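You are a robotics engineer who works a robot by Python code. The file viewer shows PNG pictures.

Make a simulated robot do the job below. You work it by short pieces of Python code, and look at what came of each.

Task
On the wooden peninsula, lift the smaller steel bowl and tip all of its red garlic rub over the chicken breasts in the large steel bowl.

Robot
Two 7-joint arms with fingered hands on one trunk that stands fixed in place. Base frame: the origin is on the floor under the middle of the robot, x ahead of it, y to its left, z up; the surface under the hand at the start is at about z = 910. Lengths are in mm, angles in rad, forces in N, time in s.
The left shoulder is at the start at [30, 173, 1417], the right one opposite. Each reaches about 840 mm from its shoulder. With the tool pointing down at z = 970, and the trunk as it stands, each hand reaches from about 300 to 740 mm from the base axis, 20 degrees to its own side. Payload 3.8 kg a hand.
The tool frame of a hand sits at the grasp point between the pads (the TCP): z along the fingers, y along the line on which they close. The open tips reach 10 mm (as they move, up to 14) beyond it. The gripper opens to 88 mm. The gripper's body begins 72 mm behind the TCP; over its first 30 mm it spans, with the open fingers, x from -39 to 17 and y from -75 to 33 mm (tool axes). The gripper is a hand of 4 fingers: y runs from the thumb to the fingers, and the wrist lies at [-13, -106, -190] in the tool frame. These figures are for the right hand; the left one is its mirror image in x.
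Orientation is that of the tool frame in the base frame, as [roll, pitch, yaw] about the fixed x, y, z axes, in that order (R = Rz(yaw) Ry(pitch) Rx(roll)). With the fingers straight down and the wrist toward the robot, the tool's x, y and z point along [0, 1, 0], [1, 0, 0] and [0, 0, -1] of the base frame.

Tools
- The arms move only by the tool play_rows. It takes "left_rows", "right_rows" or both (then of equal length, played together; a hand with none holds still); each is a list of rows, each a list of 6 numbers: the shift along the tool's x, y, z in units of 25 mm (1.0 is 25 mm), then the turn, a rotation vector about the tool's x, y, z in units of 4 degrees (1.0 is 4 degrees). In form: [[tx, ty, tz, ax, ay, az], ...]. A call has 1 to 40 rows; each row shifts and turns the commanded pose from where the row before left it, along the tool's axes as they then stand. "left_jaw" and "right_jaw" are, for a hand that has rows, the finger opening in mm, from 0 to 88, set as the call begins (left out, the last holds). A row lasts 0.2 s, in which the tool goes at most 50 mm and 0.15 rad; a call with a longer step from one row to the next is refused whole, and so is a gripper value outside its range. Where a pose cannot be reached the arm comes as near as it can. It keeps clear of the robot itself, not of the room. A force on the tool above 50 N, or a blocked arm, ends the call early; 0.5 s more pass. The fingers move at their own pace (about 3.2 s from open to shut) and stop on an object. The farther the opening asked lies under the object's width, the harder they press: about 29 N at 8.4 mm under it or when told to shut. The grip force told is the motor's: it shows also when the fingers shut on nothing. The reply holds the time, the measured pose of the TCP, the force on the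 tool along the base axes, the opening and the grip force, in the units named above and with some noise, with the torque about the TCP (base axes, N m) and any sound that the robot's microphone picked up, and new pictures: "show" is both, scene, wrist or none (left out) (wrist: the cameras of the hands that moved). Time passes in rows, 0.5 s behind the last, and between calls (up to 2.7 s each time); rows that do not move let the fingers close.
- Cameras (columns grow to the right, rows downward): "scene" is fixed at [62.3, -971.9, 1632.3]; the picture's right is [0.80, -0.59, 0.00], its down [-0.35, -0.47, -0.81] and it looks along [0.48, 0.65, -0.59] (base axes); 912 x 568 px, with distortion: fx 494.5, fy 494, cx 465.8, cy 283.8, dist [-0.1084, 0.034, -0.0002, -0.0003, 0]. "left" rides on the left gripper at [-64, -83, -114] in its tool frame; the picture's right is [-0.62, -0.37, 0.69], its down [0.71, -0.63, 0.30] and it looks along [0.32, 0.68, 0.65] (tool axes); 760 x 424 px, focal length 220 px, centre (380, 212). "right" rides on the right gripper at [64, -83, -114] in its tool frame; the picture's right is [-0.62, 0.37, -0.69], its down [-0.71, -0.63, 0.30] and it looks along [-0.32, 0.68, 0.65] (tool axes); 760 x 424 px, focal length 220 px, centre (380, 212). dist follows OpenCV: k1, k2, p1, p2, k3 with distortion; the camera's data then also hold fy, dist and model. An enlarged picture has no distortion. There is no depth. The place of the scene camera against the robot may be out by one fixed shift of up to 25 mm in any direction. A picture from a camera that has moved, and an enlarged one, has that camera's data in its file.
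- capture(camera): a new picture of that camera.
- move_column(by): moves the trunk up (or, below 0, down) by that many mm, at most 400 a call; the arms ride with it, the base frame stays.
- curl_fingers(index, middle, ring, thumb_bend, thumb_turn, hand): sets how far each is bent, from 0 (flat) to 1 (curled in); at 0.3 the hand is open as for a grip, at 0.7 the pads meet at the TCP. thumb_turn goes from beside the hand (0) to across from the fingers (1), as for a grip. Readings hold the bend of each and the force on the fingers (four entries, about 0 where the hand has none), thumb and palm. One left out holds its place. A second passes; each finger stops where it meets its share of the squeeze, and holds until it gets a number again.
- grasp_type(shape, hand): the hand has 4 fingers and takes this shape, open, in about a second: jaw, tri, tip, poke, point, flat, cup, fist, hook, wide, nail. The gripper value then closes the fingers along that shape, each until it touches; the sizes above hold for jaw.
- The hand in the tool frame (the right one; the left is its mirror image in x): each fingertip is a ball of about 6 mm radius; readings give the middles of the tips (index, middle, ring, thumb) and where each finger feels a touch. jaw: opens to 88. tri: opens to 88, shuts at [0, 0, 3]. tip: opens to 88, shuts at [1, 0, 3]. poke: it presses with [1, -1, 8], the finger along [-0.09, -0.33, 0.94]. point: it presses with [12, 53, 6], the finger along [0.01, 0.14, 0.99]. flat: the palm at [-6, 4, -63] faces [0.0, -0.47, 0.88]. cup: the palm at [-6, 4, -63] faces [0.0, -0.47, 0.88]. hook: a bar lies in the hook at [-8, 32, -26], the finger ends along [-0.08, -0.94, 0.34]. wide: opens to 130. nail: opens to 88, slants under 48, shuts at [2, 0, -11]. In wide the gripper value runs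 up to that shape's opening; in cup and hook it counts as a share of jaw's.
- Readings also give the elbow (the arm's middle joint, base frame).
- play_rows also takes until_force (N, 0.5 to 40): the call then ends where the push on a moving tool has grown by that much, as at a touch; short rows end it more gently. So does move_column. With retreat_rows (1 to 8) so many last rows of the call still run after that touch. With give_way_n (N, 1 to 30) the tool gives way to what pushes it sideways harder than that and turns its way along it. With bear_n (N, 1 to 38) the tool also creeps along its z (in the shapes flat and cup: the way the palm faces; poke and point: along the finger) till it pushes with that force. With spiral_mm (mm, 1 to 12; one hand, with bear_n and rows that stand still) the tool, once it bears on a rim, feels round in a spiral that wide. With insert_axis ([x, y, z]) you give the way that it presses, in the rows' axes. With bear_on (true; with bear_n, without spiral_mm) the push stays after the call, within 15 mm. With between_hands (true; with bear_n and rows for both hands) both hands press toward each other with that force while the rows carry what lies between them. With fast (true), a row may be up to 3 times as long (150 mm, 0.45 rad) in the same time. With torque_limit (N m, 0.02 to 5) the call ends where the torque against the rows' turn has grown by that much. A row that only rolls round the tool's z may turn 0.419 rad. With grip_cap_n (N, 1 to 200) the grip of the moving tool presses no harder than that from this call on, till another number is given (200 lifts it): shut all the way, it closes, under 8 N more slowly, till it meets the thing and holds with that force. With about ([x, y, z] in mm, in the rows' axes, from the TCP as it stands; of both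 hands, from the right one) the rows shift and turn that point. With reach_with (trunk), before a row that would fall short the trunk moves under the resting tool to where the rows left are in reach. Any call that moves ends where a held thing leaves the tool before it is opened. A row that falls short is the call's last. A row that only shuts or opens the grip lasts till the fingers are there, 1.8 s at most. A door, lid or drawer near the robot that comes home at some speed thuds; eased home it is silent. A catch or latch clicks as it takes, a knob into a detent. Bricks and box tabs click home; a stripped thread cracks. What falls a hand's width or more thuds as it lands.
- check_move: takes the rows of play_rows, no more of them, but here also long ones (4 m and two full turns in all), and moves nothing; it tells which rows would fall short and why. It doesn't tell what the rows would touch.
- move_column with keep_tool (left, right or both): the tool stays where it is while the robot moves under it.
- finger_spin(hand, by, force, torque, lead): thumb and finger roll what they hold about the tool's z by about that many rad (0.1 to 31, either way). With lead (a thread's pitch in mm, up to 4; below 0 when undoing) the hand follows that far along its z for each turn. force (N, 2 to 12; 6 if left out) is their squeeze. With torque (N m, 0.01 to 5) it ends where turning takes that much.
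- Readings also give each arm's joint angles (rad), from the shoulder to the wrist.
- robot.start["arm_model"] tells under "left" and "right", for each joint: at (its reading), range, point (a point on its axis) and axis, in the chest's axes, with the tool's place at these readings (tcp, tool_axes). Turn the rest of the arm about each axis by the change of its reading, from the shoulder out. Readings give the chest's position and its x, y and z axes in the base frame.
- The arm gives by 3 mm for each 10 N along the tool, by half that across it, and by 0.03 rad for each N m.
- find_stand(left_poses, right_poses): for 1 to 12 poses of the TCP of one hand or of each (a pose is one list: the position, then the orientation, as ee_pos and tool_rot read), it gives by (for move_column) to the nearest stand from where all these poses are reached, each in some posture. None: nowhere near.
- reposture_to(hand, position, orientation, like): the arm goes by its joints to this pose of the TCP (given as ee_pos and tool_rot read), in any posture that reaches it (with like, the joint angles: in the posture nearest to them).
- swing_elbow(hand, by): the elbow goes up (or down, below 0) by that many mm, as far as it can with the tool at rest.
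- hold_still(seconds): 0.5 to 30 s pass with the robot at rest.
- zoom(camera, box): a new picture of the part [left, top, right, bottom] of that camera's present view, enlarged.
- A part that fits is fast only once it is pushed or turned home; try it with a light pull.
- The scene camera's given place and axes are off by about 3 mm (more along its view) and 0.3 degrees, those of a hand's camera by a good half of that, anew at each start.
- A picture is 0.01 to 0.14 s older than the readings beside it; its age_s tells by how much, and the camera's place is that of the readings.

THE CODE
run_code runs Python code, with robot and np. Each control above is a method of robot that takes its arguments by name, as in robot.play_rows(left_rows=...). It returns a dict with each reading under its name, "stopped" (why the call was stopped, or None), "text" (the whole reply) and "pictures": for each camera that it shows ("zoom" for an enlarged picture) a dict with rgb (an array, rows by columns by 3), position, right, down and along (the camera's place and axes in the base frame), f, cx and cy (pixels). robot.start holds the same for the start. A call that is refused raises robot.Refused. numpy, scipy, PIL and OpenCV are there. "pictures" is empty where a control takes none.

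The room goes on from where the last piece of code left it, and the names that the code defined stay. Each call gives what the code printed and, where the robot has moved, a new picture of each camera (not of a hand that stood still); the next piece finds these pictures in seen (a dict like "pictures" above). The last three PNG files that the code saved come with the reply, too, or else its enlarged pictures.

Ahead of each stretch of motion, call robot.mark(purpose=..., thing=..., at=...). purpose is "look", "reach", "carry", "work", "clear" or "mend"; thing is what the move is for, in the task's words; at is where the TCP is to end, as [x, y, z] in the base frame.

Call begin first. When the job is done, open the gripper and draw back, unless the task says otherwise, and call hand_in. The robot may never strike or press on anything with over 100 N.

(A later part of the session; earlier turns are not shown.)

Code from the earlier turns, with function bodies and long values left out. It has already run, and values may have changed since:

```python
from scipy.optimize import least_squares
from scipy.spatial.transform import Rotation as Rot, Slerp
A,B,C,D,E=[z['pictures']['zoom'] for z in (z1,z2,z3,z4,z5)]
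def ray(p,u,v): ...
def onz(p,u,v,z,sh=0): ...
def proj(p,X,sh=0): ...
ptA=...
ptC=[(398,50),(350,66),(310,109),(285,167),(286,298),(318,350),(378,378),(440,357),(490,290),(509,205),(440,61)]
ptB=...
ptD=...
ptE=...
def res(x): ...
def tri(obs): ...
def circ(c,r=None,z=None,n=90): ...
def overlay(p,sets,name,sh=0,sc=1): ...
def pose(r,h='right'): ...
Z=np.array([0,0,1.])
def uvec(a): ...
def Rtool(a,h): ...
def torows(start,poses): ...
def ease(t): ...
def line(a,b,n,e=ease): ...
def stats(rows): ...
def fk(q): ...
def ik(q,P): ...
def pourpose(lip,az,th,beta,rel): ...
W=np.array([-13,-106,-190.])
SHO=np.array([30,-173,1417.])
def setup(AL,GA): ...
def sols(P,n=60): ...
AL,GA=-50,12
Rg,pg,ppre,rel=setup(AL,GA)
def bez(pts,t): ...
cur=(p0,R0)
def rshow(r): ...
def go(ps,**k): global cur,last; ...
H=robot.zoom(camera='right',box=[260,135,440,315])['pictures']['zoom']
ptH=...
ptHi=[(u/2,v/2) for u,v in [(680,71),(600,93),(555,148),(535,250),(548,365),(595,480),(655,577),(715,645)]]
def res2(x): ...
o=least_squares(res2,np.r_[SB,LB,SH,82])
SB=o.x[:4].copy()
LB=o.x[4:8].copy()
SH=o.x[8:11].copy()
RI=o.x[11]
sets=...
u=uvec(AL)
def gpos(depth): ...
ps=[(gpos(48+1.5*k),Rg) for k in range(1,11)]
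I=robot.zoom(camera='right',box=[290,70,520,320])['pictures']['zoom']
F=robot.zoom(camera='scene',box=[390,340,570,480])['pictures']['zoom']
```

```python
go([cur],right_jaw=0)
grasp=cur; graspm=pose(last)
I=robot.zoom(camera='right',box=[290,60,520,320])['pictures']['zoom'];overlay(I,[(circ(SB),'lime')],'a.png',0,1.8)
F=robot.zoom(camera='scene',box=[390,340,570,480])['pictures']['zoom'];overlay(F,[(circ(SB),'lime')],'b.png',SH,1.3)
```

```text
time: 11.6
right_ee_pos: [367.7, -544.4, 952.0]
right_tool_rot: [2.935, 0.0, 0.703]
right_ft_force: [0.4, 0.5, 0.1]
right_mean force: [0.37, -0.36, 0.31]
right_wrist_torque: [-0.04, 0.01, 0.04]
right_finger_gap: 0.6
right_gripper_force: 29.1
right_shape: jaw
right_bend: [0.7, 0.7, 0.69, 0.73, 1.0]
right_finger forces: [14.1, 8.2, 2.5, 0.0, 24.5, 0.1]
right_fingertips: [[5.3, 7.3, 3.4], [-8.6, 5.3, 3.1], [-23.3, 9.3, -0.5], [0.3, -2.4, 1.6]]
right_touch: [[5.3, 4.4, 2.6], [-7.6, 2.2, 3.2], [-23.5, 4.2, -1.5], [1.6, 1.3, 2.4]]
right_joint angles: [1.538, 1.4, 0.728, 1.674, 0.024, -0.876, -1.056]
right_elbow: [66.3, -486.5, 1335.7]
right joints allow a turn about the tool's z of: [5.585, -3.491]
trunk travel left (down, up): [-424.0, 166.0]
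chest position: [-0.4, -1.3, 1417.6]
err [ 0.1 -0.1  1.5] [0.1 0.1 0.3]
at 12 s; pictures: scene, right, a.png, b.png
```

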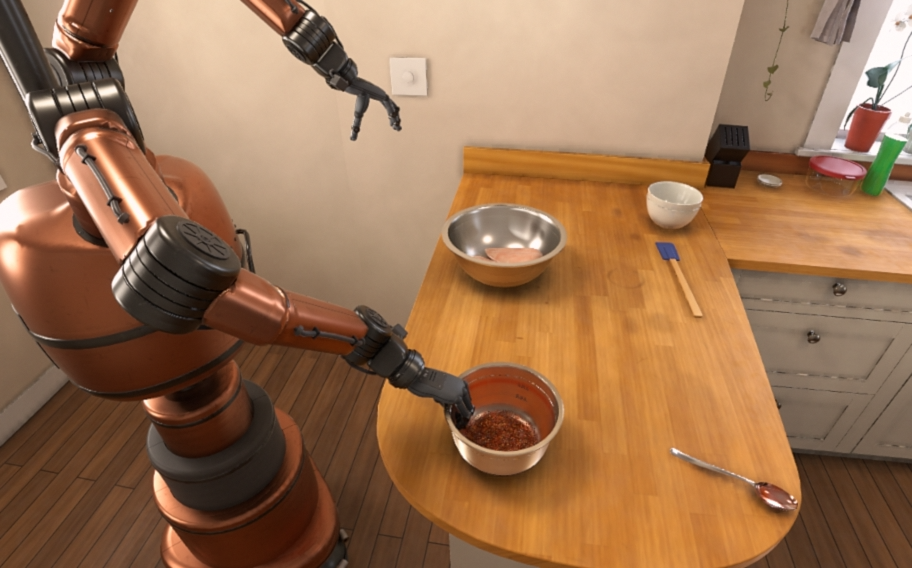

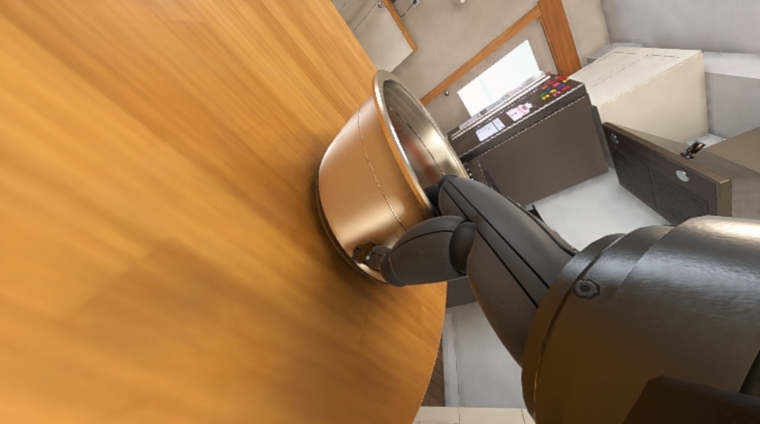

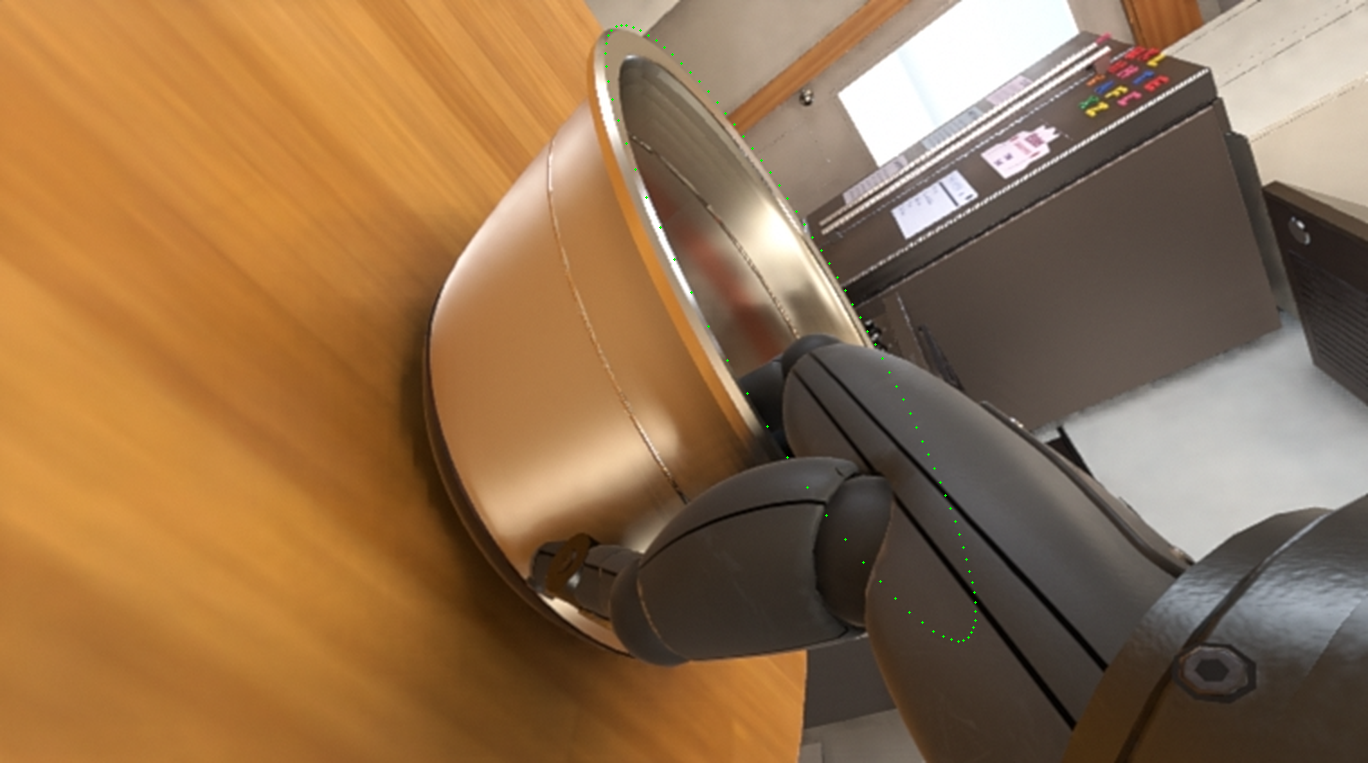

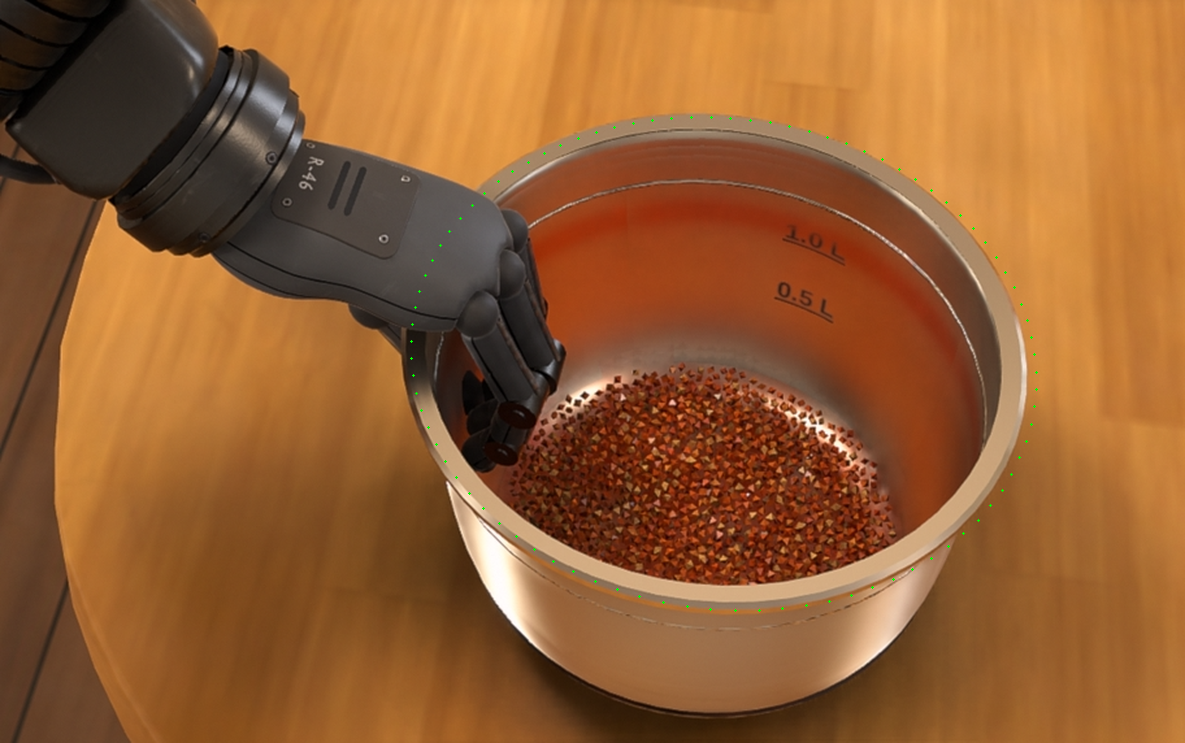

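```python
lift=(cur[0]+60*Z,Rg)
robot.mark(purpose='carry',thing='smaller steel bowl',at=[float(x) for x in lift[0]])
go(line(cur,lift,7))
I=robot.zoom(camera='right',box=[290,60,520,320])['pictures']['zoom'];overlay(I,[(circ(SB+[-2,2,58,0]),'lime')],'a.png',0,1.8)
F=robot.zoom(camera='scene',box=[390,310,580,480])['pictures']['zoom'];overlay(F,[(circ(SB+[-2,2,60,0]),'lime')],'b.png',SH,1.3)
```

```text
time: 13.5
right_ee_pos: [366.2, -545.7, 1012.2]
right_tool_rot: [2.937, 0.004, 0.701]
right_ft_force: [0.4, 0.2, -1.9]
right_wrist_torque: [0.24, 0.13, 0.0]
right_finger_gap: 0.5
right_gripper_force: 28.9
right_shape: jaw
right_bend: [0.69, 0.7, 0.7, 0.72, 1.0]
right_finger forces: [16.9, 7.5, 2.2, 0.1, 26.9, 1.1]
right_fingertips: [[5.3, 7.3, 3.4], [-8.6, 5.3, 3.1], [-22.1, 7.6, -0.6], [0.3, -2.4, 1.6]]
right_touch: [[5.6, 4.5, 1.8], [-7.9, 1.2, 1.7], [-22.9, 3.8, -2.2], [1.1, 1.1, 1.6]]
right_joint angles: [1.564, 1.239, 0.782, 1.847, 0.15, -0.92, -1.094]
right_elbow: [56.5, -494.8, 1384.2]
right joints allow a turn about the tool's z of: [5.585, -3.665]
trunk travel left (down, up): [-424.0, 166.0]
chest position: [1.0, -0.3, 1417.0]
err [-1.4 -1.4  1.7] [0.1 0.4 0.2]
at 13 s; pictures: scene, right, a.png, b.png
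```

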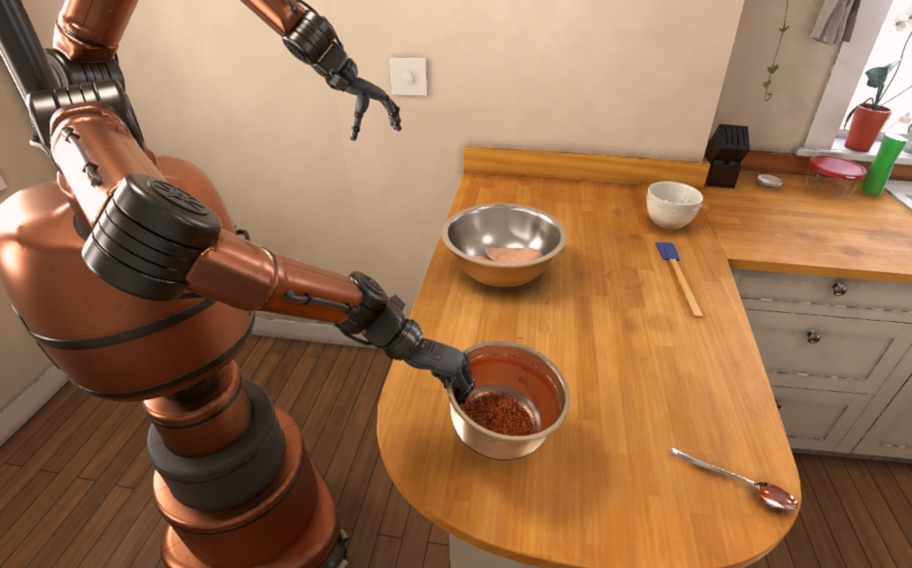

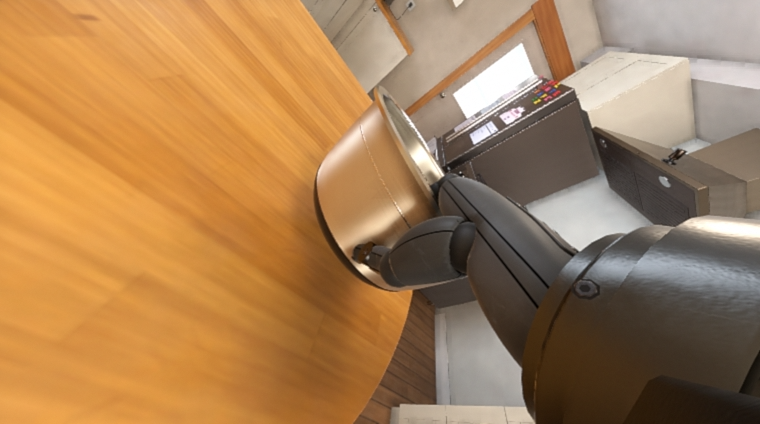

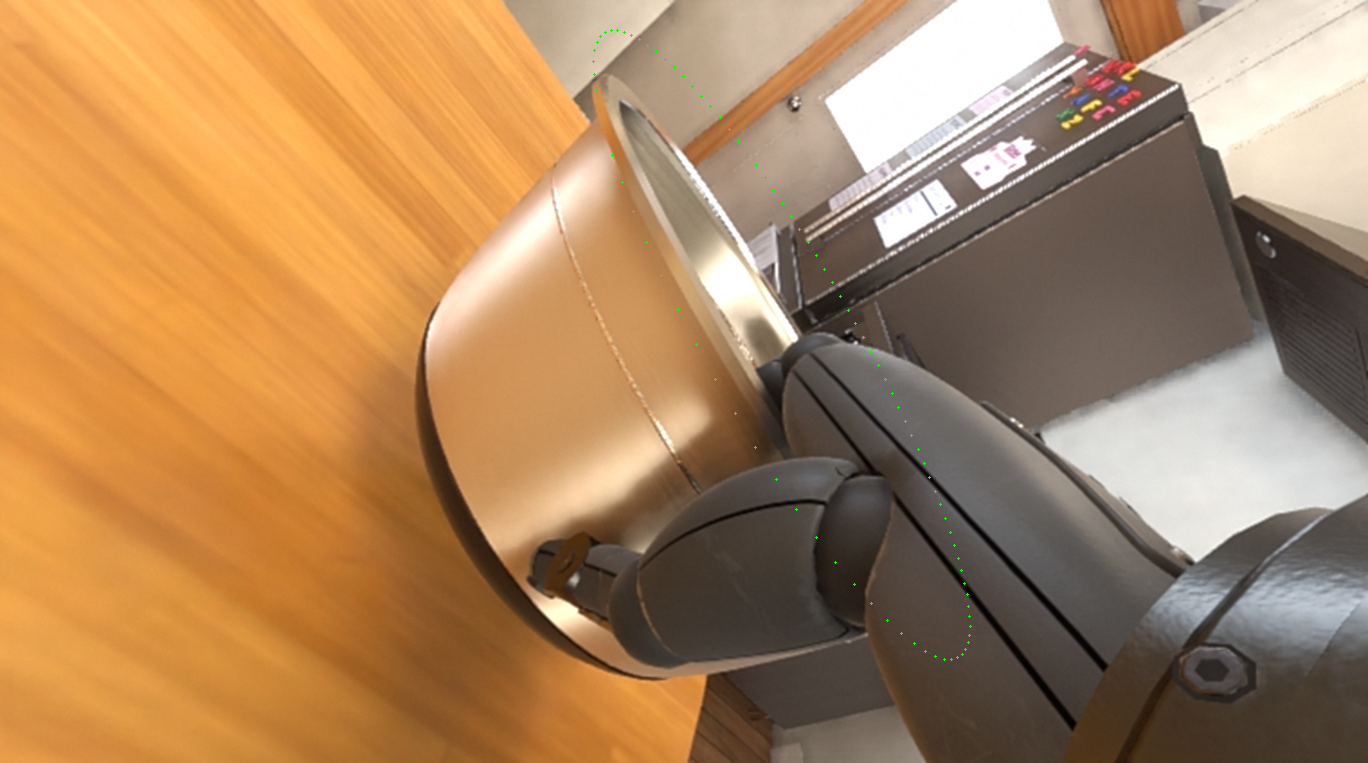

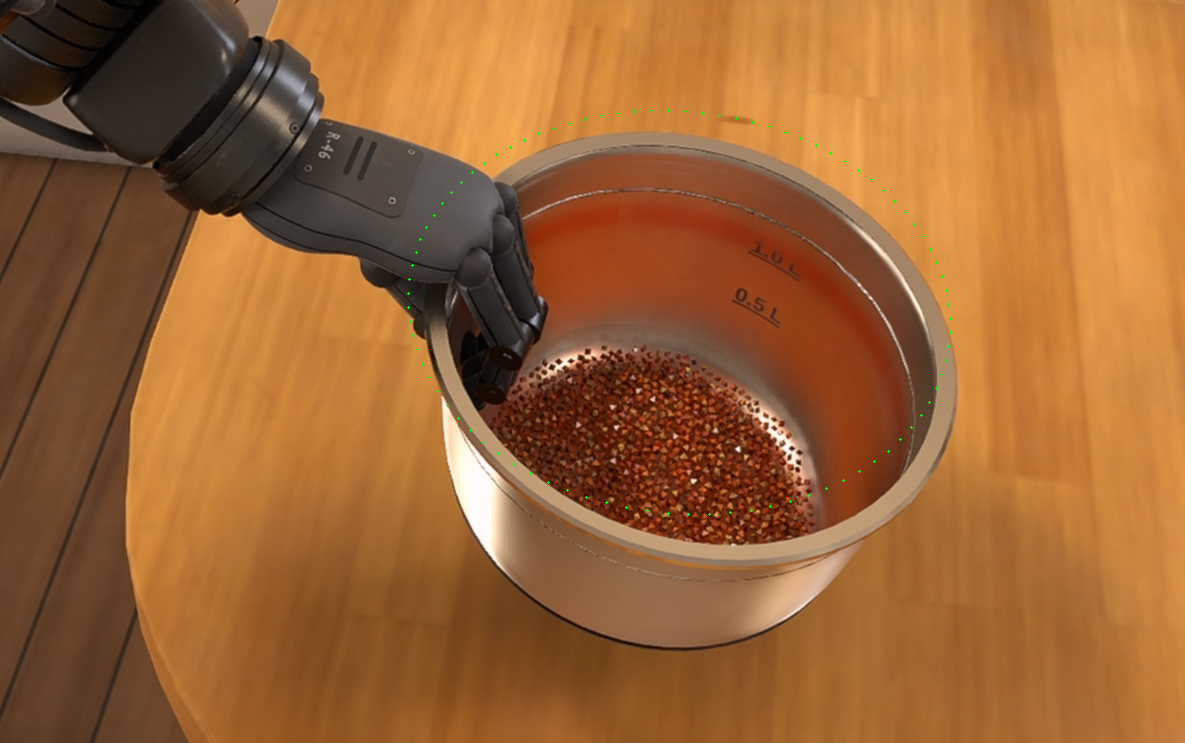

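```python
def fitbowl(obs,c0,n0):
    e1=np.cross(n0,[1,0.3,0.1]);e1/=np.linalg.norm(e1);e2=np.cross(n0,e1)
    def nn(x): n=n0+x[3]*e1+x[4]*e2; return n/np.linalg.norm(n)
    def f(x):
        r=[]
        for p,pts,sh,sc,R_ in obs:
            uv=proj(p,ring(x[:3],nn(x),R_,360),sh)*sc
            for q in pts:
                i=np.argmin(np.linalg.norm(uv-q,axis=1));t=uv[(i+1)%360]-uv[i-1];t/=np.linalg.norm(t);d=q-uv[i]
                r.append((t[0]*d[1]-t[1]*d[0])/sc/p['f']*np.linalg.norm(x[:3]-p['position']))
        return r
    o=least_squares(f,np.r_[c0,0,0],diff_step=None,x_scale=[1,1,1,.01,.01]); return o.x[:3],nn(o.x),np.abs(o.fun).max()
def ring(c,n,r,k=90):
    e1=np.cross(n,[1,0.3,0.1]);e1/=np.linalg.norm(e1);e2=np.cross(n,e1);t=np.linspace(0,2*np.pi,k,endpoint=False)
    return c+r*(np.outer(np.cos(t),e1)+np.outer(np.sin(t),e2))
c,n,e=fitbowl([(F,[(510,167),(570,141),(645,132),(740,146),(850,200),(925,285),(957,385),(930,475),(850,540),(740,561),(620,545),(510,480),(440,385),(425,320)],SH,1.3,92.5),(I,[(607,74),(685,157),(750,250),(800,330)],0,1.8,92.5)],SB[:3]+[0,0,48],Z+0.15*u)
print(c,n,e,np.degrees(np.arccos(n[2])),np.degrees(np.arctan2(n[1],n[0])))
def getrel(c,n,P):
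    x=c-P[0];x-=n*(x@n);x/=np.linalg.norm(x);Rb=np.c_[x,np.cross(n,x),n]
    return Rb.T@(P[0]-c),Rb.T@P[1]
rel=getrel(c,n,pose(last));print(rel)
```

```text
[ 410.78973202 -614.08964685 1062.11339237] [ 0.07507372 -0.11530546  0.99048906] 1.1364402771435973 7.908498914335057 -56.932428777163885
(array([-7.39976822e+01,  4.79429305e-16, -6.06718862e+01]), array([[-0.1211199 ,  0.9344334 ,  0.33490922],
       [ 0.99241656,  0.12111689,  0.020978  ],
       [-0.02096062,  0.3349103 , -0.94201685]]))
at 13 s; pictures: none, as the robot has not moved
```

```python
from scipy.interpolate import PchipInterpolator, CubicSpline
from scipy.spatial import cKDTree
def bowlpose(P,rel):
    Rb=P[1]@rel[1].T; return P[0]-Rb@rel[0],Rb
prof=[(92.5,0),(92.5,-4),(85,-20),(82,-40),(79,-60),(75,-78),(68,-92),(56,-102)]
mesh=np.vstack([circ([0,0,z,r],n=60) for r,z in prof])
lprof=[(148,0),(140,0),(133,0),(128,-20),(121,-40),(110,-60),(95,-80)]
lmesh=np.vstack([circ(LB,r,LB[2]+z,200) for r,z in lprof]); LT=cKDTree(lmesh)
def seg(a,b,r,k=10): return [np.r_[np.array(a)+(np.array(b)-np.array(a))*t,r] for t in np.linspace(0,1,k)]
LEFT=np.array(seg([195,45,1663],[394,-73,1471],55)+seg([394,-73,1471],[465,-73,1378],42)+seg([465,-75,1378],[530,-75,1345],32)+seg([530,-75,1345],[550,-77,1281],25)+seg([460,-90,1360],[450,-86,1281],15)+[np.r_[416,-150,1396,28]])
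def clear(P,rel):
    pb,Rb=bowlpose(P,rel);M=pb+mesh@Rb.T;w=P[0]+P[1]@W
    d=np.linalg.norm(w-SHO);a=(w-SHO)/d;l=(324**2-300**2+d*d)/(2*d);o=np.cross(a,Z);o/=np.linalg.norm(o);el=SHO+a*l+o*np.sqrt(max(0,324**2-l*l))
    RA=np.array(seg(el,w,55)+seg(w,P[0]+P[1]@[-10,-30,-90],42)+[np.r_[P[0]+P[1]@[64,-83,-114],28]])
    dl=(np.linalg.norm(RA[:,None,:3]-LEFT[None,:,:3],axis=2)-RA[:,3:4]-LEFT[:,3]).min()
    db=(np.linalg.norm(M[:,None]-LEFT[None,:,:3],axis=2)-LEFT[:,3]).min()
    return dict(th=int(np.degrees(np.arccos(Rb[2,2]))),zmin=int(M[:,2].min()),big=int(LT.query(M)[0].min()),armbig=int((LT.query(RA[:,:3])[0]-RA[:,3]).min()),armleft=int(dl),bowlleft=int(db),reach=int(d),w=w.round())
pb,Rb=bowlpose(cur,rel); e0=Rot.from_matrix(Rb).as_euler('ZYZ',degrees=True);print(pb,e0)
def key(lip,az,th,beta):
    Rb=Rot.from_euler('ZYZ',[az,th,-beta],degrees=True).as_matrix()
    return np.r_[np.array(lip,float)-Rb@(90*uvec(beta)),az,th,-beta]
def k2p(k,rel):
    Rb=Rot.from_euler('ZYZ',k[3:],degrees=True).as_matrix(); return k[:3]+Rb@rel[0],Rb@rel[1]
def plan(beta,az):
    c=np.array([738,-213,0.]);m=uvec(az)
    K=[np.r_[pb,e0],np.r_[550,-470,1140,(e0[0]+az)/2,24,-beta*0.6],key(c+95*m+1085*Z,az+6,62,beta),key(c+25*m+1060*Z,az,80,beta),key(c-18*m+1048*Z,az,95,beta),key(c-30*m+1040*Z,az-3,110,beta),key(c-25*m+1036*Z,az-6,125,beta),key(c-25*m+1036*Z,az-9,140,beta)]
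    return PchipInterpolator([0,.5,1,1.2,1.37,1.54,1.71,1.88],np.array(K))
for beta,az in [(-25,-135),(-20,-125),(-25,-120)]:
    S=plan(beta,az);print(beta,az)
    ts=[0.2,.4,.6,.75,.9,1,1.1,1.2,1.37,1.54,1.71,1.88]
    for t in ts: print(t,clear(k2p(S(t),rel),rel))
    ps=[k2p(S(t),rel) for t in ts+ts[-2::-1]+[0]]
    print(robot.check_move(right_rows=torows(cur,ps))['text'].split('\n')[0][:250])
```

```text
[ 411.69615019 -612.72071286 1060.74680608] [-59.04063597   7.66567678   2.00288329]
-25 -135
0.2 {'th': 12, 'zmin': 988, 'big': 214, 'armbig': 207, 'armleft': 207, 'bowlleft': 400, 'reach': 427, 'w': array([ 354., -380., 1229.])}
0.4 {'th': 19, 'zmin': 1015, 'big': 131, 'armbig': 181, 'armleft': 123, 'bowlleft': 336, 'reach': 456, 'w': array([ 441., -322., 1283.])}
0.6 {'th': 29, 'zmin': 1030, 'big': 57, 'armbig': 163, 'armleft': 78, 'bowlleft': 259, 'reach': 506, 'w': array([ 520., -262., 1326.])}
0.75 {'th': 40, 'zmin': 1042, 'big': 18, 'armbig': 175, 'armleft': 42, 'bowlleft': 192, 'reach': 543, 'w': array([ 569., -207., 1355.])}
0.9 {'th': 53, 'zmin': 1053, 'big': 52, 'armbig': 197, 'armleft': 9, 'bowlleft': 145, 'reach': 572, 'w': array([ 601., -163., 1375.])}
1 {'th': 61, 'zmin': 1061, 'big': 66, 'armbig': 207, 'armleft': -1, 'bowlleft': 136, 'reach': 583, 'w': array([ 612., -152., 1381.])}
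1.1 {'th': 70, 'zmin': 1061, 'big': 80, 'armbig': 208, 'armleft': 0, 'bowlleft': 142, 'reach': 587, 'w': array([ 616., -154., 1375.])}
1.2 {'th': 79, 'zmin': 1056, 'big': 73, 'armbig': 201, 'armleft': 7, 'bowlleft': 151, 'reach': 581, 'w': array([ 609., -164., 1361.])}
1.37 {'th': 95, 'zmin': 1045, 'big': 59, 'armbig': 188, 'armleft': 33, 'bowlleft': 157, 'reach': 561, 'w': array([ 585., -187., 1330.])}
1.54 {'th': 110, 'zmin': 1037, 'big': 66, 'armbig': 161, 'armleft': 59, 'bowlleft': 160, 'reach': 531, 'w': array([ 543., -217., 1285.])}
1.71 {'th': 125, 'zmin': 1033, 'big': 66, 'armbig': 125, 'armleft': 103, 'bowlleft': 167, 'reach': 506, 'w': array([ 494., -245., 1226.])}
1.88 {'th': 140, 'zmin': 1034, 'big': 60, 'armbig': 88, 'armleft': 137, 'bowlleft': 164, 'reach': 506, 'w': array([ 458., -255., 1159.])}
every row is in reach
-20 -125
0.2 {'th': 12, 'zmin': 988, 'big': 214, 'armbig': 208, 'armleft': 208, 'bowlleft': 399, 'reach': 426, 'w': array([ 352., -381., 1230.])}
0.4 {'th': 19, 'zmin': 1015, 'big': 132, 'armbig': 183, 'armleft': 124, 'bowlleft': 335, 'reach': 454, 'w': array([ 437., -324., 1284.])}
0.6 {'th': 29, 'zmin': 1030, 'big': 56, 'armbig': 166, 'armleft': 80, 'bowlleft': 261, 'reach': 504, 'w': array([ 518., -267., 1329.])}
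0.75 {'th': 40, 'zmin': 1042, 'big': 18, 'armbig': 178, 'armleft': 50, 'bowlleft': 199, 'reach': 547, 'w': array([ 572., -221., 1361.])}
0.9 {'th': 53, 'zmin': 1053, 'big': 52, 'armbig': 203, 'armleft': 21, 'bowlleft': 155, 'reach': 580, 'w': array([ 609., -187., 1383.])}
1 {'th': 61, 'zmin': 1061, 'big': 66, 'armbig': 214, 'armleft': 10, 'bowlleft': 144, 'reach': 592, 'w': array([ 622., -179., 1390.])}
1.1 {'th': 70, 'zmin': 1061, 'big': 80, 'armbig': 215, 'armleft': 10, 'bowlleft': 145, 'reach': 595, 'w': array([ 625., -184., 1385.])}
1.2 {'th': 79, 'zmin': 1056, 'big': 73, 'armbig': 209, 'armleft': 22, 'bowlleft': 150, 'reach': 590, 'w': array([ 618., -196., 1371.])}
1.37 {'th': 95, 'zmin': 1045, 'big': 59, 'armbig': 196, 'armleft': 52, 'bowlleft': 155, 'reach': 574, 'w': array([ 597., -225., 1340.])}
1.54 {'th': 110, 'zmin': 1037, 'big': 66, 'armbig': 168, 'armleft': 93, 'bowlleft': 162, 'reach': 550, 'w': array([ 558., -264., 1294.])}
1.71 {'th': 125, 'zmin': 1033, 'big': 66, 'armbig': 130, 'armleft': 139, 'bowlleft': 167, 'reach': 532, 'w': array([ 513., -303., 1235.])}
1.88 {'th': 140, 'zmin': 1034, 'big': 59, 'armbig': 91, 'armleft': 167, 'bowlleft': 166, 'reach': 534, 'w': array([ 477., -321., 1166.])}
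every row is in reach
-25 -120
0.2 {'th': 12, 'zmin': 988, 'big': 215, 'armbig': 215, 'armleft': 214, 'bowlleft': 399, 'reach': 422, 'w': array([ 343., -385., 1229.])}
0.4 {'th': 19, 'zmin': 1015, 'big': 133, 'armbig': 190, 'armleft': 129, 'bowlleft': 335, 'reach': 442, 'w': array([ 422., -331., 1283.])}
0.6 {'th': 29, 'zmin': 1030, 'big': 56, 'armbig': 170, 'armleft': 80, 'bowlleft': 261, 'reach': 486, 'w': array([ 497., -275., 1326.])}
0.75 {'th': 40, 'zmin': 1042, 'big': 18, 'armbig': 176, 'armleft': 55, 'bowlleft': 202, 'reach': 525, 'w': array([ 549., -230., 1355.])}
0.9 {'th': 53, 'zmin': 1053, 'big': 52, 'armbig': 196, 'armleft': 31, 'bowlleft': 161, 'reach': 558, 'w': array([ 587., -196., 1375.])}
1 {'th': 61, 'zmin': 1061, 'big': 66, 'armbig': 207, 'armleft': 23, 'bowlleft': 148, 'reach': 572, 'w': array([ 601., -186., 1381.])}
1.1 {'th': 70, 'zmin': 1061, 'big': 80, 'armbig': 208, 'armleft': 23, 'bowlleft': 147, 'reach': 576, 'w': array([ 605., -188., 1375.])}
1.2 {'th': 79, 'zmin': 1056, 'big': 73, 'armbig': 201, 'armleft': 32, 'bowlleft': 150, 'reach': 573, 'w': array([ 600., -199., 1361.])}
1.37 {'th': 95, 'zmin': 1045, 'big': 59, 'armbig': 188, 'armleft': 58, 'bowlleft': 154, 'reach': 563, 'w': array([ 584., -228., 1330.])}
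1.54 {'th': 110, 'zmin': 1037, 'big': 66, 'armbig': 161, 'armleft': 98, 'bowlleft': 163, 'reach': 545, 'w': array([ 550., -267., 1285.])}
1.71 {'th': 125, 'zmin': 1033, 'big': 66, 'armbig': 125, 'armleft': 142, 'bowlleft': 165, 'reach': 533, 'w': array([ 510., -307., 1226.])}
1.88 {'th': 140, 'zmin': 1034, 'big': 59, 'armbig': 88, 'armleft': 171, 'bowlleft': 167, 'reach': 539, 'w': array([ 479., -326., 1159.])}
every row is in reach
at 13 s; pictures: scene
```

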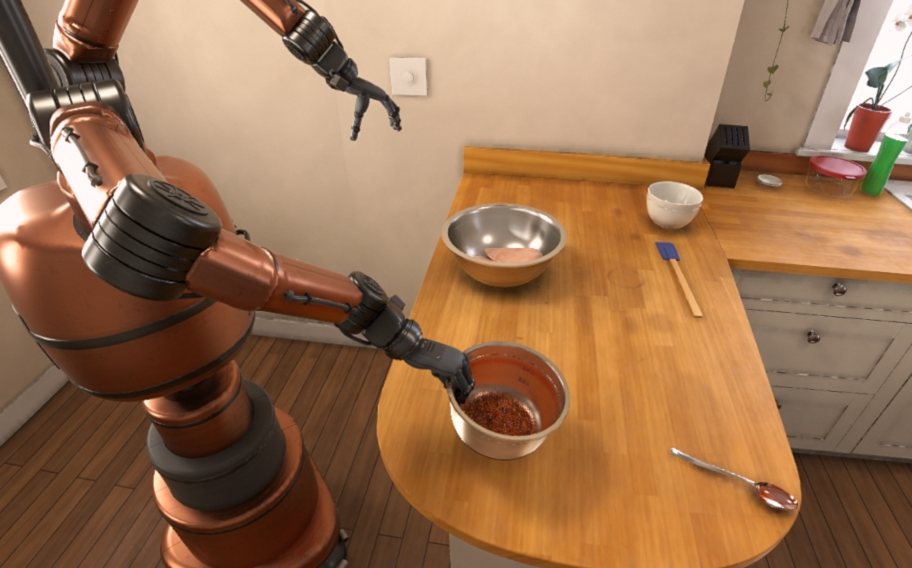

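```python
beta=-25
cc=np.array([738,-213,0.])
K=[np.r_[pb,e0],np.r_[560,-475,1160,-80,24,15],key(cc+100*uvec(-102)+1090*Z,-102,62,beta),key(cc+35*uvec(-108)+1060*Z,-108,80,beta),key(cc-15*uvec(-115)+1048*Z,-115,95,beta),key(cc-30*uvec(-122)+1040*Z,-122,110,beta),key(cc-25*uvec(-127)+1036*Z,-127,125,beta),key(cc-25*uvec(-130)+1036*Z,-130,140,beta)]
TS=[0,.5,1,1.2,1.37,1.54,1.71,1.88]
S=PchipInterpolator(TS,np.array(K))
ts=[0.2,.4,.6,.7,.8,.9,1,1.1,1.2,1.37,1.54,1.71,1.88]
for t in ts: print(t,clear(k2p(S(t),rel),rel))
def trap(t,a=0.25):
    v=1/(1-a); return v*t*t/(2*a) if t<a else (1-v*(1-t)**2/(2*a) if t>1-a else v*(t-a/2))
carry=[k2p(S(trap(t)),rel) for t in np.arange(1,26)/25]
print(stats(torows(cur,carry)))
print(robot.check_move(right_rows=torows(cur,carry+[k2p(S(t),rel) for t in ts[7:]+[1.54,1.2,1,.7,.4,0]]))['text'].split('\n')[0][:250])
```

```text
0.2 {'th': 12, 'zmin': 1003, 'big': 216, 'armbig': 234, 'armleft': 219, 'bowlleft': 392, 'reach': 415, 'w': array([ 333., -398., 1244.])}
0.4 {'th': 19, 'zmin': 1037, 'big': 139, 'armbig': 219, 'armleft': 137, 'bowlleft': 329, 'reach': 430, 'w': array([ 406., -350., 1305.])}
0.6 {'th': 29, 'zmin': 1046, 'big': 66, 'armbig': 189, 'armleft': 90, 'bowlleft': 265, 'reach': 477, 'w': array([ 484., -300., 1342.])}
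0.7 {'th': 36, 'zmin': 1050, 'big': 37, 'armbig': 183, 'armleft': 80, 'bowlleft': 230, 'reach': 511, 'w': array([ 528., -273., 1358.])}
0.8 {'th': 44, 'zmin': 1054, 'big': 29, 'armbig': 191, 'armleft': 67, 'bowlleft': 200, 'reach': 544, 'w': array([ 567., -249., 1372.])}
0.9 {'th': 53, 'zmin': 1059, 'big': 58, 'armbig': 203, 'armleft': 53, 'bowlleft': 181, 'reach': 569, 'w': array([ 596., -231., 1381.])}
1 {'th': 61, 'zmin': 1066, 'big': 69, 'armbig': 214, 'armleft': 44, 'bowlleft': 168, 'reach': 579, 'w': array([ 607., -223., 1386.])}
1.1 {'th': 70, 'zmin': 1064, 'big': 79, 'armbig': 211, 'armleft': 48, 'bowlleft': 161, 'reach': 577, 'w': array([ 604., -228., 1378.])}
1.2 {'th': 80, 'zmin': 1056, 'big': 79, 'armbig': 201, 'armleft': 57, 'bowlleft': 158, 'reach': 573, 'w': array([ 597., -237., 1361.])}
1.37 {'th': 95, 'zmin': 1045, 'big': 60, 'armbig': 188, 'armleft': 68, 'bowlleft': 155, 'reach': 565, 'w': array([ 584., -244., 1330.])}
1.54 {'th': 110, 'zmin': 1037, 'big': 66, 'armbig': 161, 'armleft': 101, 'bowlleft': 165, 'reach': 548, 'w': array([ 553., -271., 1285.])}
1.71 {'th': 125, 'zmin': 1033, 'big': 68, 'armbig': 125, 'armleft': 141, 'bowlleft': 168, 'reach': 533, 'w': array([ 511., -304., 1226.])}
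1.88 {'th': 140, 'zmin': 1034, 'big': 62, 'armbig': 87, 'armleft': 172, 'bowlleft': 170, 'reach': 540, 'w': array([ 480., -324., 1159.])}
(25, np.float64(36.9), np.float64(0.085))
every row is in reach
at 13 s; pictures: scene
```

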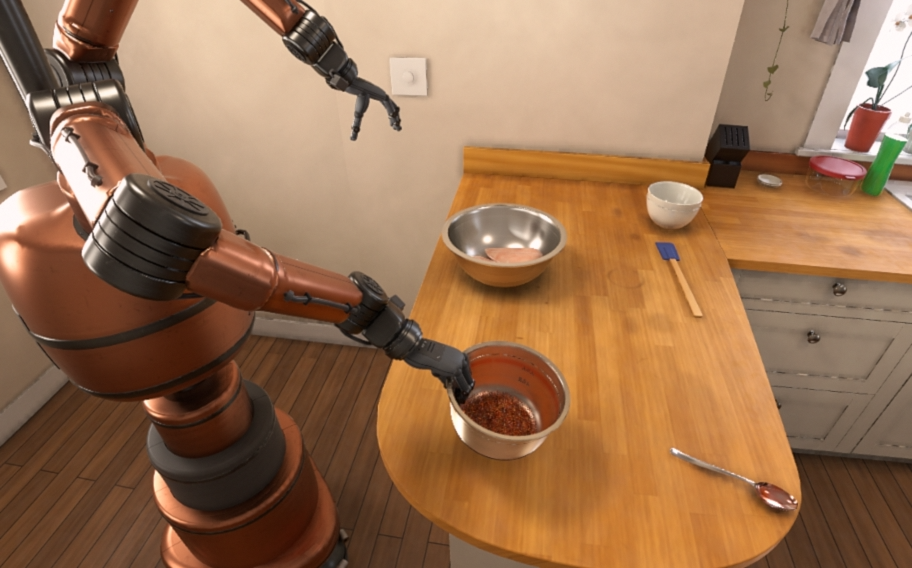

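```python
robot.mark(purpose='carry',thing='smaller steel bowl',at=[float(x) for x in carry[-1][0]])
go(carry)
def look(box=[390,90,620,310],lbox=[380,20,640,240]):
    global F,L,I
    b,Rb=bowlpose(pose(last),rel); sets=[(ring(b,Rb[:,2],92.5,48),'lime'),(circ(LB,n=48),'cyan')]
    F=robot.zoom(camera='scene',box=box)['pictures']['zoom'];overlay(F,sets,'a.png',SH,1.5)
    L=robot.zoom(camera='left',box=lbox)['pictures']['zoom'];overlay(L,sets,'b.png',0,1.8)
look()
```

```text
time: 18.8
right_ee_pos: [714.0, -180.3, 1202.0]
right_tool_rot: [-2.484, -0.474, 0.102]
right_ft_force: [-0.2, -0.2, -3.8]
right_wrist_torque: [0.12, 0.07, 0.01]
right_finger_gap: 0.0
right_gripper_force: 28.7
right_shape: jaw
right_bend: [0.69, 0.7, 0.7, 0.73, 1.0]
right_finger forces: [18.9, 6.7, 1.0, 0.0, 24.4, 0.5]
right_fingertips: [[5.3, 7.3, 3.4], [-7.9, 5.6, 2.4], [-21.7, 6.3, -1.0], [1.3, -2.5, 1.0]]
right_touch: [[6.2, 4.9, 2.7], [-7.0, 1.7, 1.7], [-23.3, 1.7, -1.5], [0.5, 1.0, 2.4]]
right_joint angles: [0.553, 1.459, 1.3, 0.984, 1.34, -1.1, -1.21]
right_elbow: [320.8, -313.3, 1394.4]
right joints allow a turn about the tool's z of: [0.349, -1.047]
trunk travel left (down, up): [-424.0, 166.0]
chest position: [1.6, 1.2, 1420.7]
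err [ 0.9 -0.5  1.8] [-0.1  0.   0.3]
at 20 s; pictures: scene, right, a.png, b.png
```

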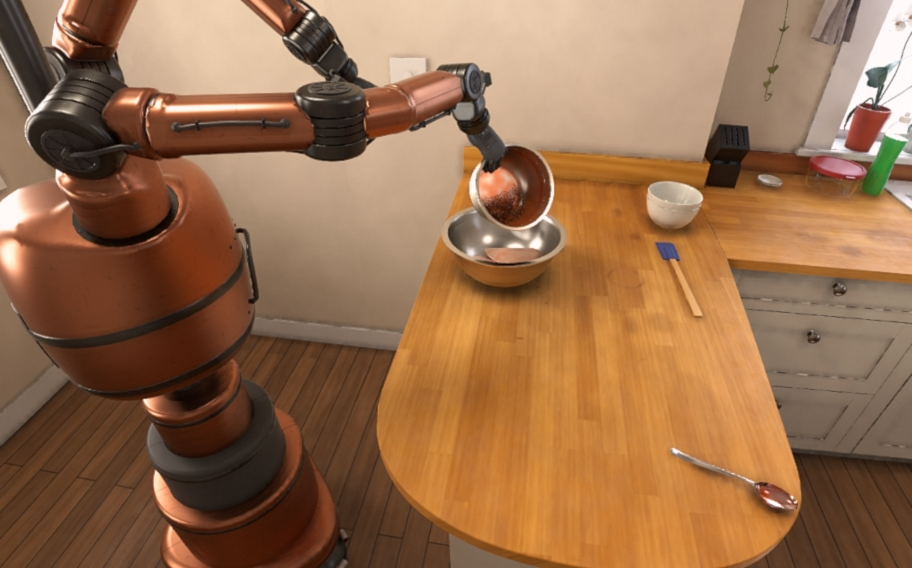

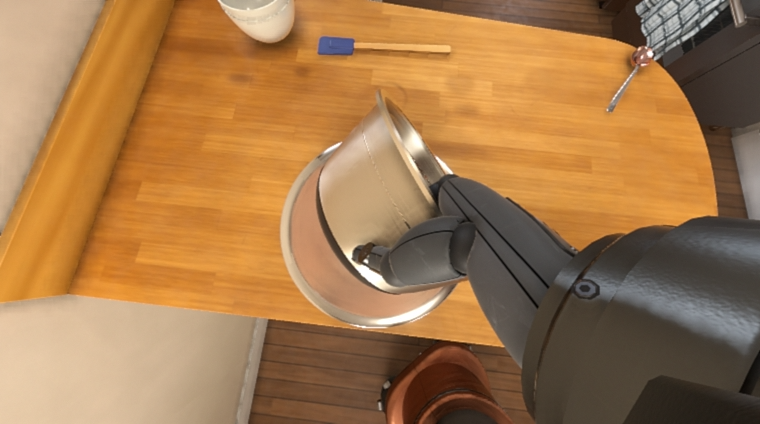

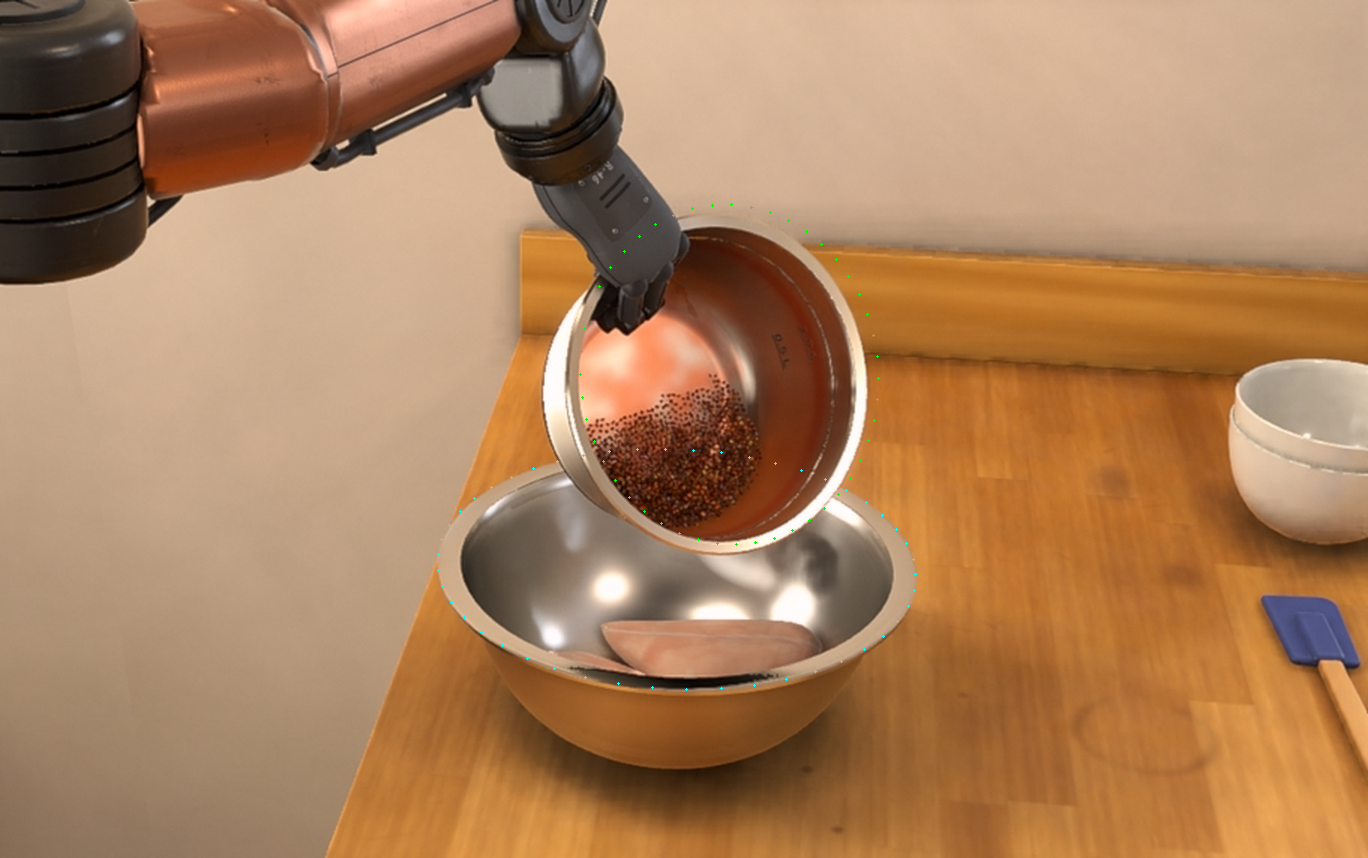

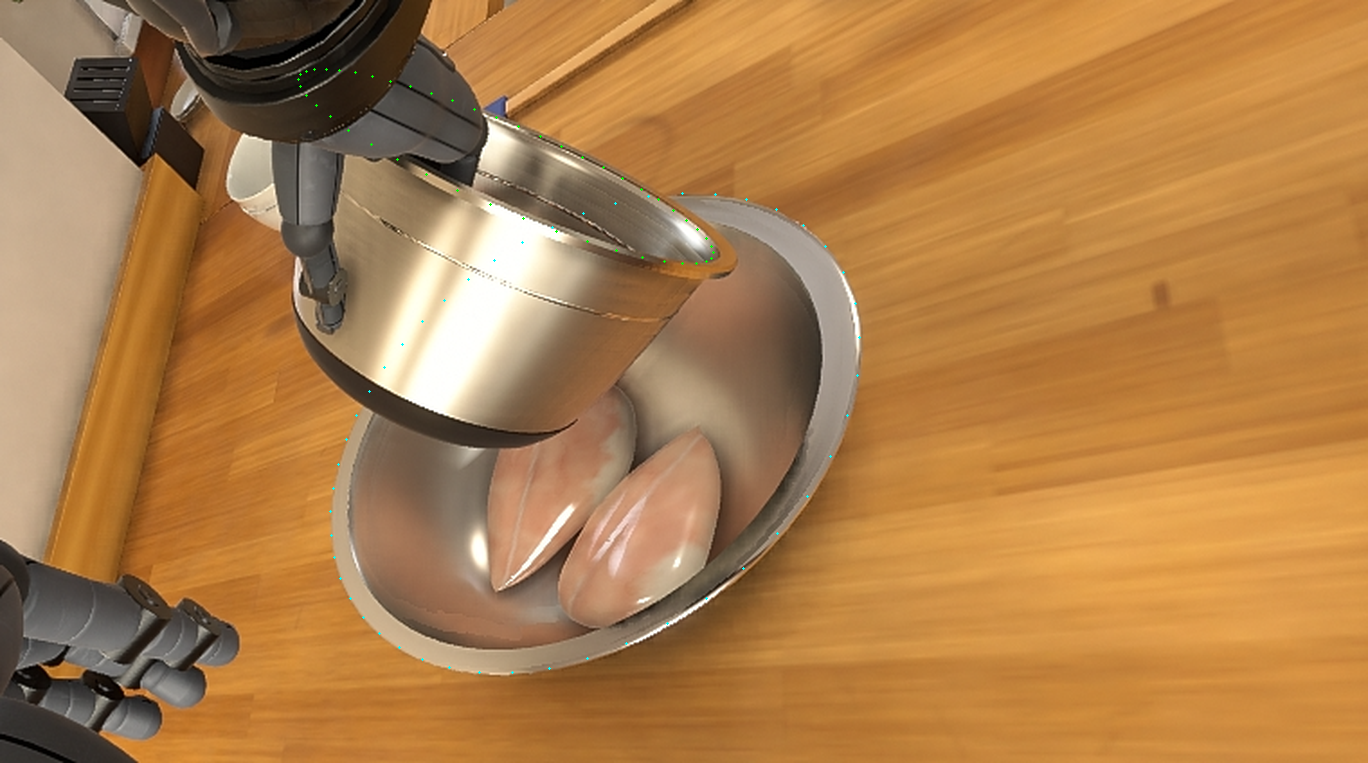

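```python
b,Rb=bowlpose(pose(last),rel)
c,n,e=fitbowl([(F,[(715,214),(780,232),(835,285),(866,385),(850,468),(800,528),(730,553),(660,538),(600,480),(568,390),(580,315)],SH,1.5,92.5),(L,[(490,114),(570,144),(650,184),(715,228),(737,260)],0,1.8,92.5)],b,Rb[:,2])
print(b,Rb[:,2],c,n,e)
rel=getrel(c,n,pose(last));print(rel)
pb1,Rb1=bowlpose(cur,rel); e1=Rot.from_matrix(Rb1).as_euler('ZYZ',degrees=True);print(pb1,e1)
for uv in [(560,470),(650,520),(500,590),(612,385),(698,428),(590,625)]: print(onz(L,uv[0]/1.8,uv[1]/1.8,945).round())
beta=-20
K2=[np.r_[pb1,e1],key([738,-240,1060],-108,80,beta),key([765,-195,1048],-116,95,beta),key([758,-186,1040],-122,108,beta),key([730,-190,1036],-127,120,beta),key([728,-195,1036],-130,135,beta),key([728,-195,1036],-130,150,beta)]
S2=PchipInterpolator([k[4] for k in K2],np.array(K2))
ths=[70,80,90,100,110,120,130,140,150]
for t in ths: print(clear(k2p(S2(t),rel),rel))
print(robot.check_move(right_rows=torows(cur,[k2p(S2(t),rel) for t in np.linspace(65,150,35)]))['text'].split('\n')[0][:250])
```

```text
[ 727.36221617 -270.00041456 1171.47097212] [-0.17853296 -0.8635102   0.47167374] [ 718.54736663 -270.4315487  1169.09842553] [-0.16970978 -0.85220046  0.49492723] 0.9964580625600844
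(array([-7.52082734e+01, -1.26616053e-15, -5.97545297e+01]), array([[-0.25353851,  0.91736579,  0.30685211],
       [ 0.96732411,  0.24093965,  0.07894397],
       [-0.00151235,  0.31684079, -0.94847753]]))
[ 717.1785826  -269.86370708 1167.08435313] [-101.58251511   60.47790091   17.08271851]
[ 772. -215.  945.]
[ 695. -220.  945.]
[ 738. -131.  945.]
[ 789. -276.  945.]
[ 718. -277.  945.]
[ 672. -152.  945.]
{'th': 70, 'zmin': 1060, 'big': 77, 'armbig': 209, 'armleft': 48, 'bowlleft': 161, 'reach': 580, 'w': array([ 606., -229., 1373.])}
{'th': 80, 'zmin': 1056, 'big': 72, 'armbig': 204, 'armleft': 52, 'bowlleft': 161, 'reach': 581, 'w': array([ 605., -235., 1356.])}
{'th': 89, 'zmin': 1048, 'big': 55, 'armbig': 199, 'armleft': 54, 'bowlleft': 164, 'reach': 585, 'w': array([ 606., -235., 1337.])}
{'th': 99, 'zmin': 1042, 'big': 54, 'armbig': 185, 'armleft': 74, 'bowlleft': 167, 'reach': 573, 'w': array([ 589., -248., 1311.])}
{'th': 110, 'zmin': 1036, 'big': 64, 'armbig': 160, 'armleft': 101, 'bowlleft': 164, 'reach': 546, 'w': array([ 550., -267., 1278.])}
{'th': 119, 'zmin': 1033, 'big': 53, 'armbig': 135, 'armleft': 123, 'bowlleft': 151, 'reach': 512, 'w': array([ 497., -287., 1240.])}
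{'th': 129, 'zmin': 1033, 'big': 50, 'armbig': 113, 'armleft': 146, 'bowlleft': 151, 'reach': 508, 'w': array([ 470., -306., 1199.])}
{'th': 139, 'zmin': 1034, 'big': 47, 'armbig': 90, 'armleft': 172, 'bowlleft': 154, 'reach': 521, 'w': array([ 453., -324., 1153.])}
{'th': 149, 'zmin': 1034, 'big': 41, 'armbig': 67, 'armleft': 200, 'bowlleft': 160, 'reach': 543, 'w': array([ 443., -336., 1104.])}
every row is in reach
at 20 s; pictures: scene
```

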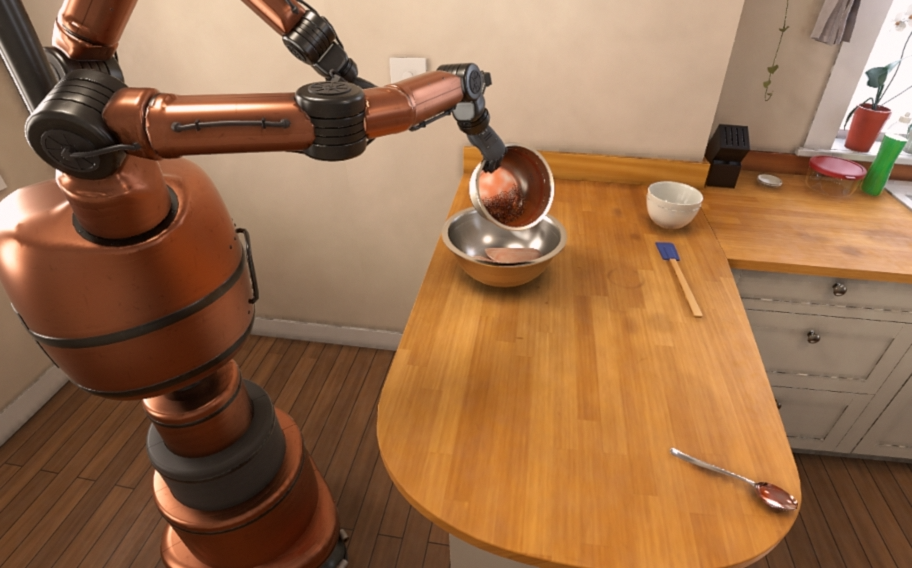

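```python
beta=-17
K2=[np.r_[pb1,e1],key([738,-240,1060],-108,80,beta),key([768,-198,1048],-116,95,beta),key([765,-188,1040],-122,108,beta),key([730,-190,1036],-127,120,beta),key([728,-195,1036],-130,135,beta),key([728,-195,1036],-130,150,beta)]
S2=PchipInterpolator([k[4] for k in K2],np.array(K2))
ps=[k2p(S2(e1[1]+(104-e1[1])*trap(t)),rel) for t in np.arange(1,21)/20]
print(stats(torows(cur,ps)))
ck=robot.check_move(right_rows=torows(cur,ps+[k2p(S2(t),rel) for t in range(108,146,4)]))['text'];print(ck[:200])
if ck.startswith('every'):
    robot.mark(purpose='work',thing='red garlic rub over the chicken breasts',at=[float(x) for x in ps[-1][0]])
    go(ps);look()
```

```text
(20, np.float64(6.7), np.float64(0.058))
every row is in reach
right fingertips at the last pose, as now bent (base frame): [[658.0, -259.0, 1180.0], [651.0, -246.0, 1177.0], [645.0, -235.0, 1168.0], [648.0, -255.0, 1184.0]]
time: 24.2
right_ee_pos: [758.4, -161.3, 1215.0]
right_tool_rot: [-1.609, -0.535, -0.669]
right_ft_force: [0.5, 0.9, -2.2]
right_wrist_torque: [-0.01, 0.08, 0.01]
right_finger_gap: 0.0
right_gripper_force: 29.1
right_shape: jaw
right_bend: [0.7, 0.7, 0.7, 0.73, 1.0]
right_finger forces: [19.5, 5.1, 0.9, 0.0, 22.6, 0.0]
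right_fingertips: [[5.3, 7.3, 3.4], [-10.3, 4.7, 3.2], [-22.5, 6.3, -1.3], [1.1, -3.6, 2.4]]
right_touch: [[6.5, 4.2, 3.6], [-9.0, 1.2, 3.5], [-24.4, 1.7, -1.8], [0.2, 0.0, 2.0]]
right_joint angles: [0.709, 1.7, 1.55, 1.014, 1.405, -0.623, -0.972]
right_elbow: [296.9, -326.9, 1315.2]
right joints allow a turn about the tool's z of: [0.524, -1.047]
trunk travel left (down, up): [-424.0, 166.0]
chest position: [1.5, 0.2, 1416.7]
err [0.2 1.3 1.3] [0.  0.  0.3]
at 25 s; pictures: scene, right, a.png, b.png
```

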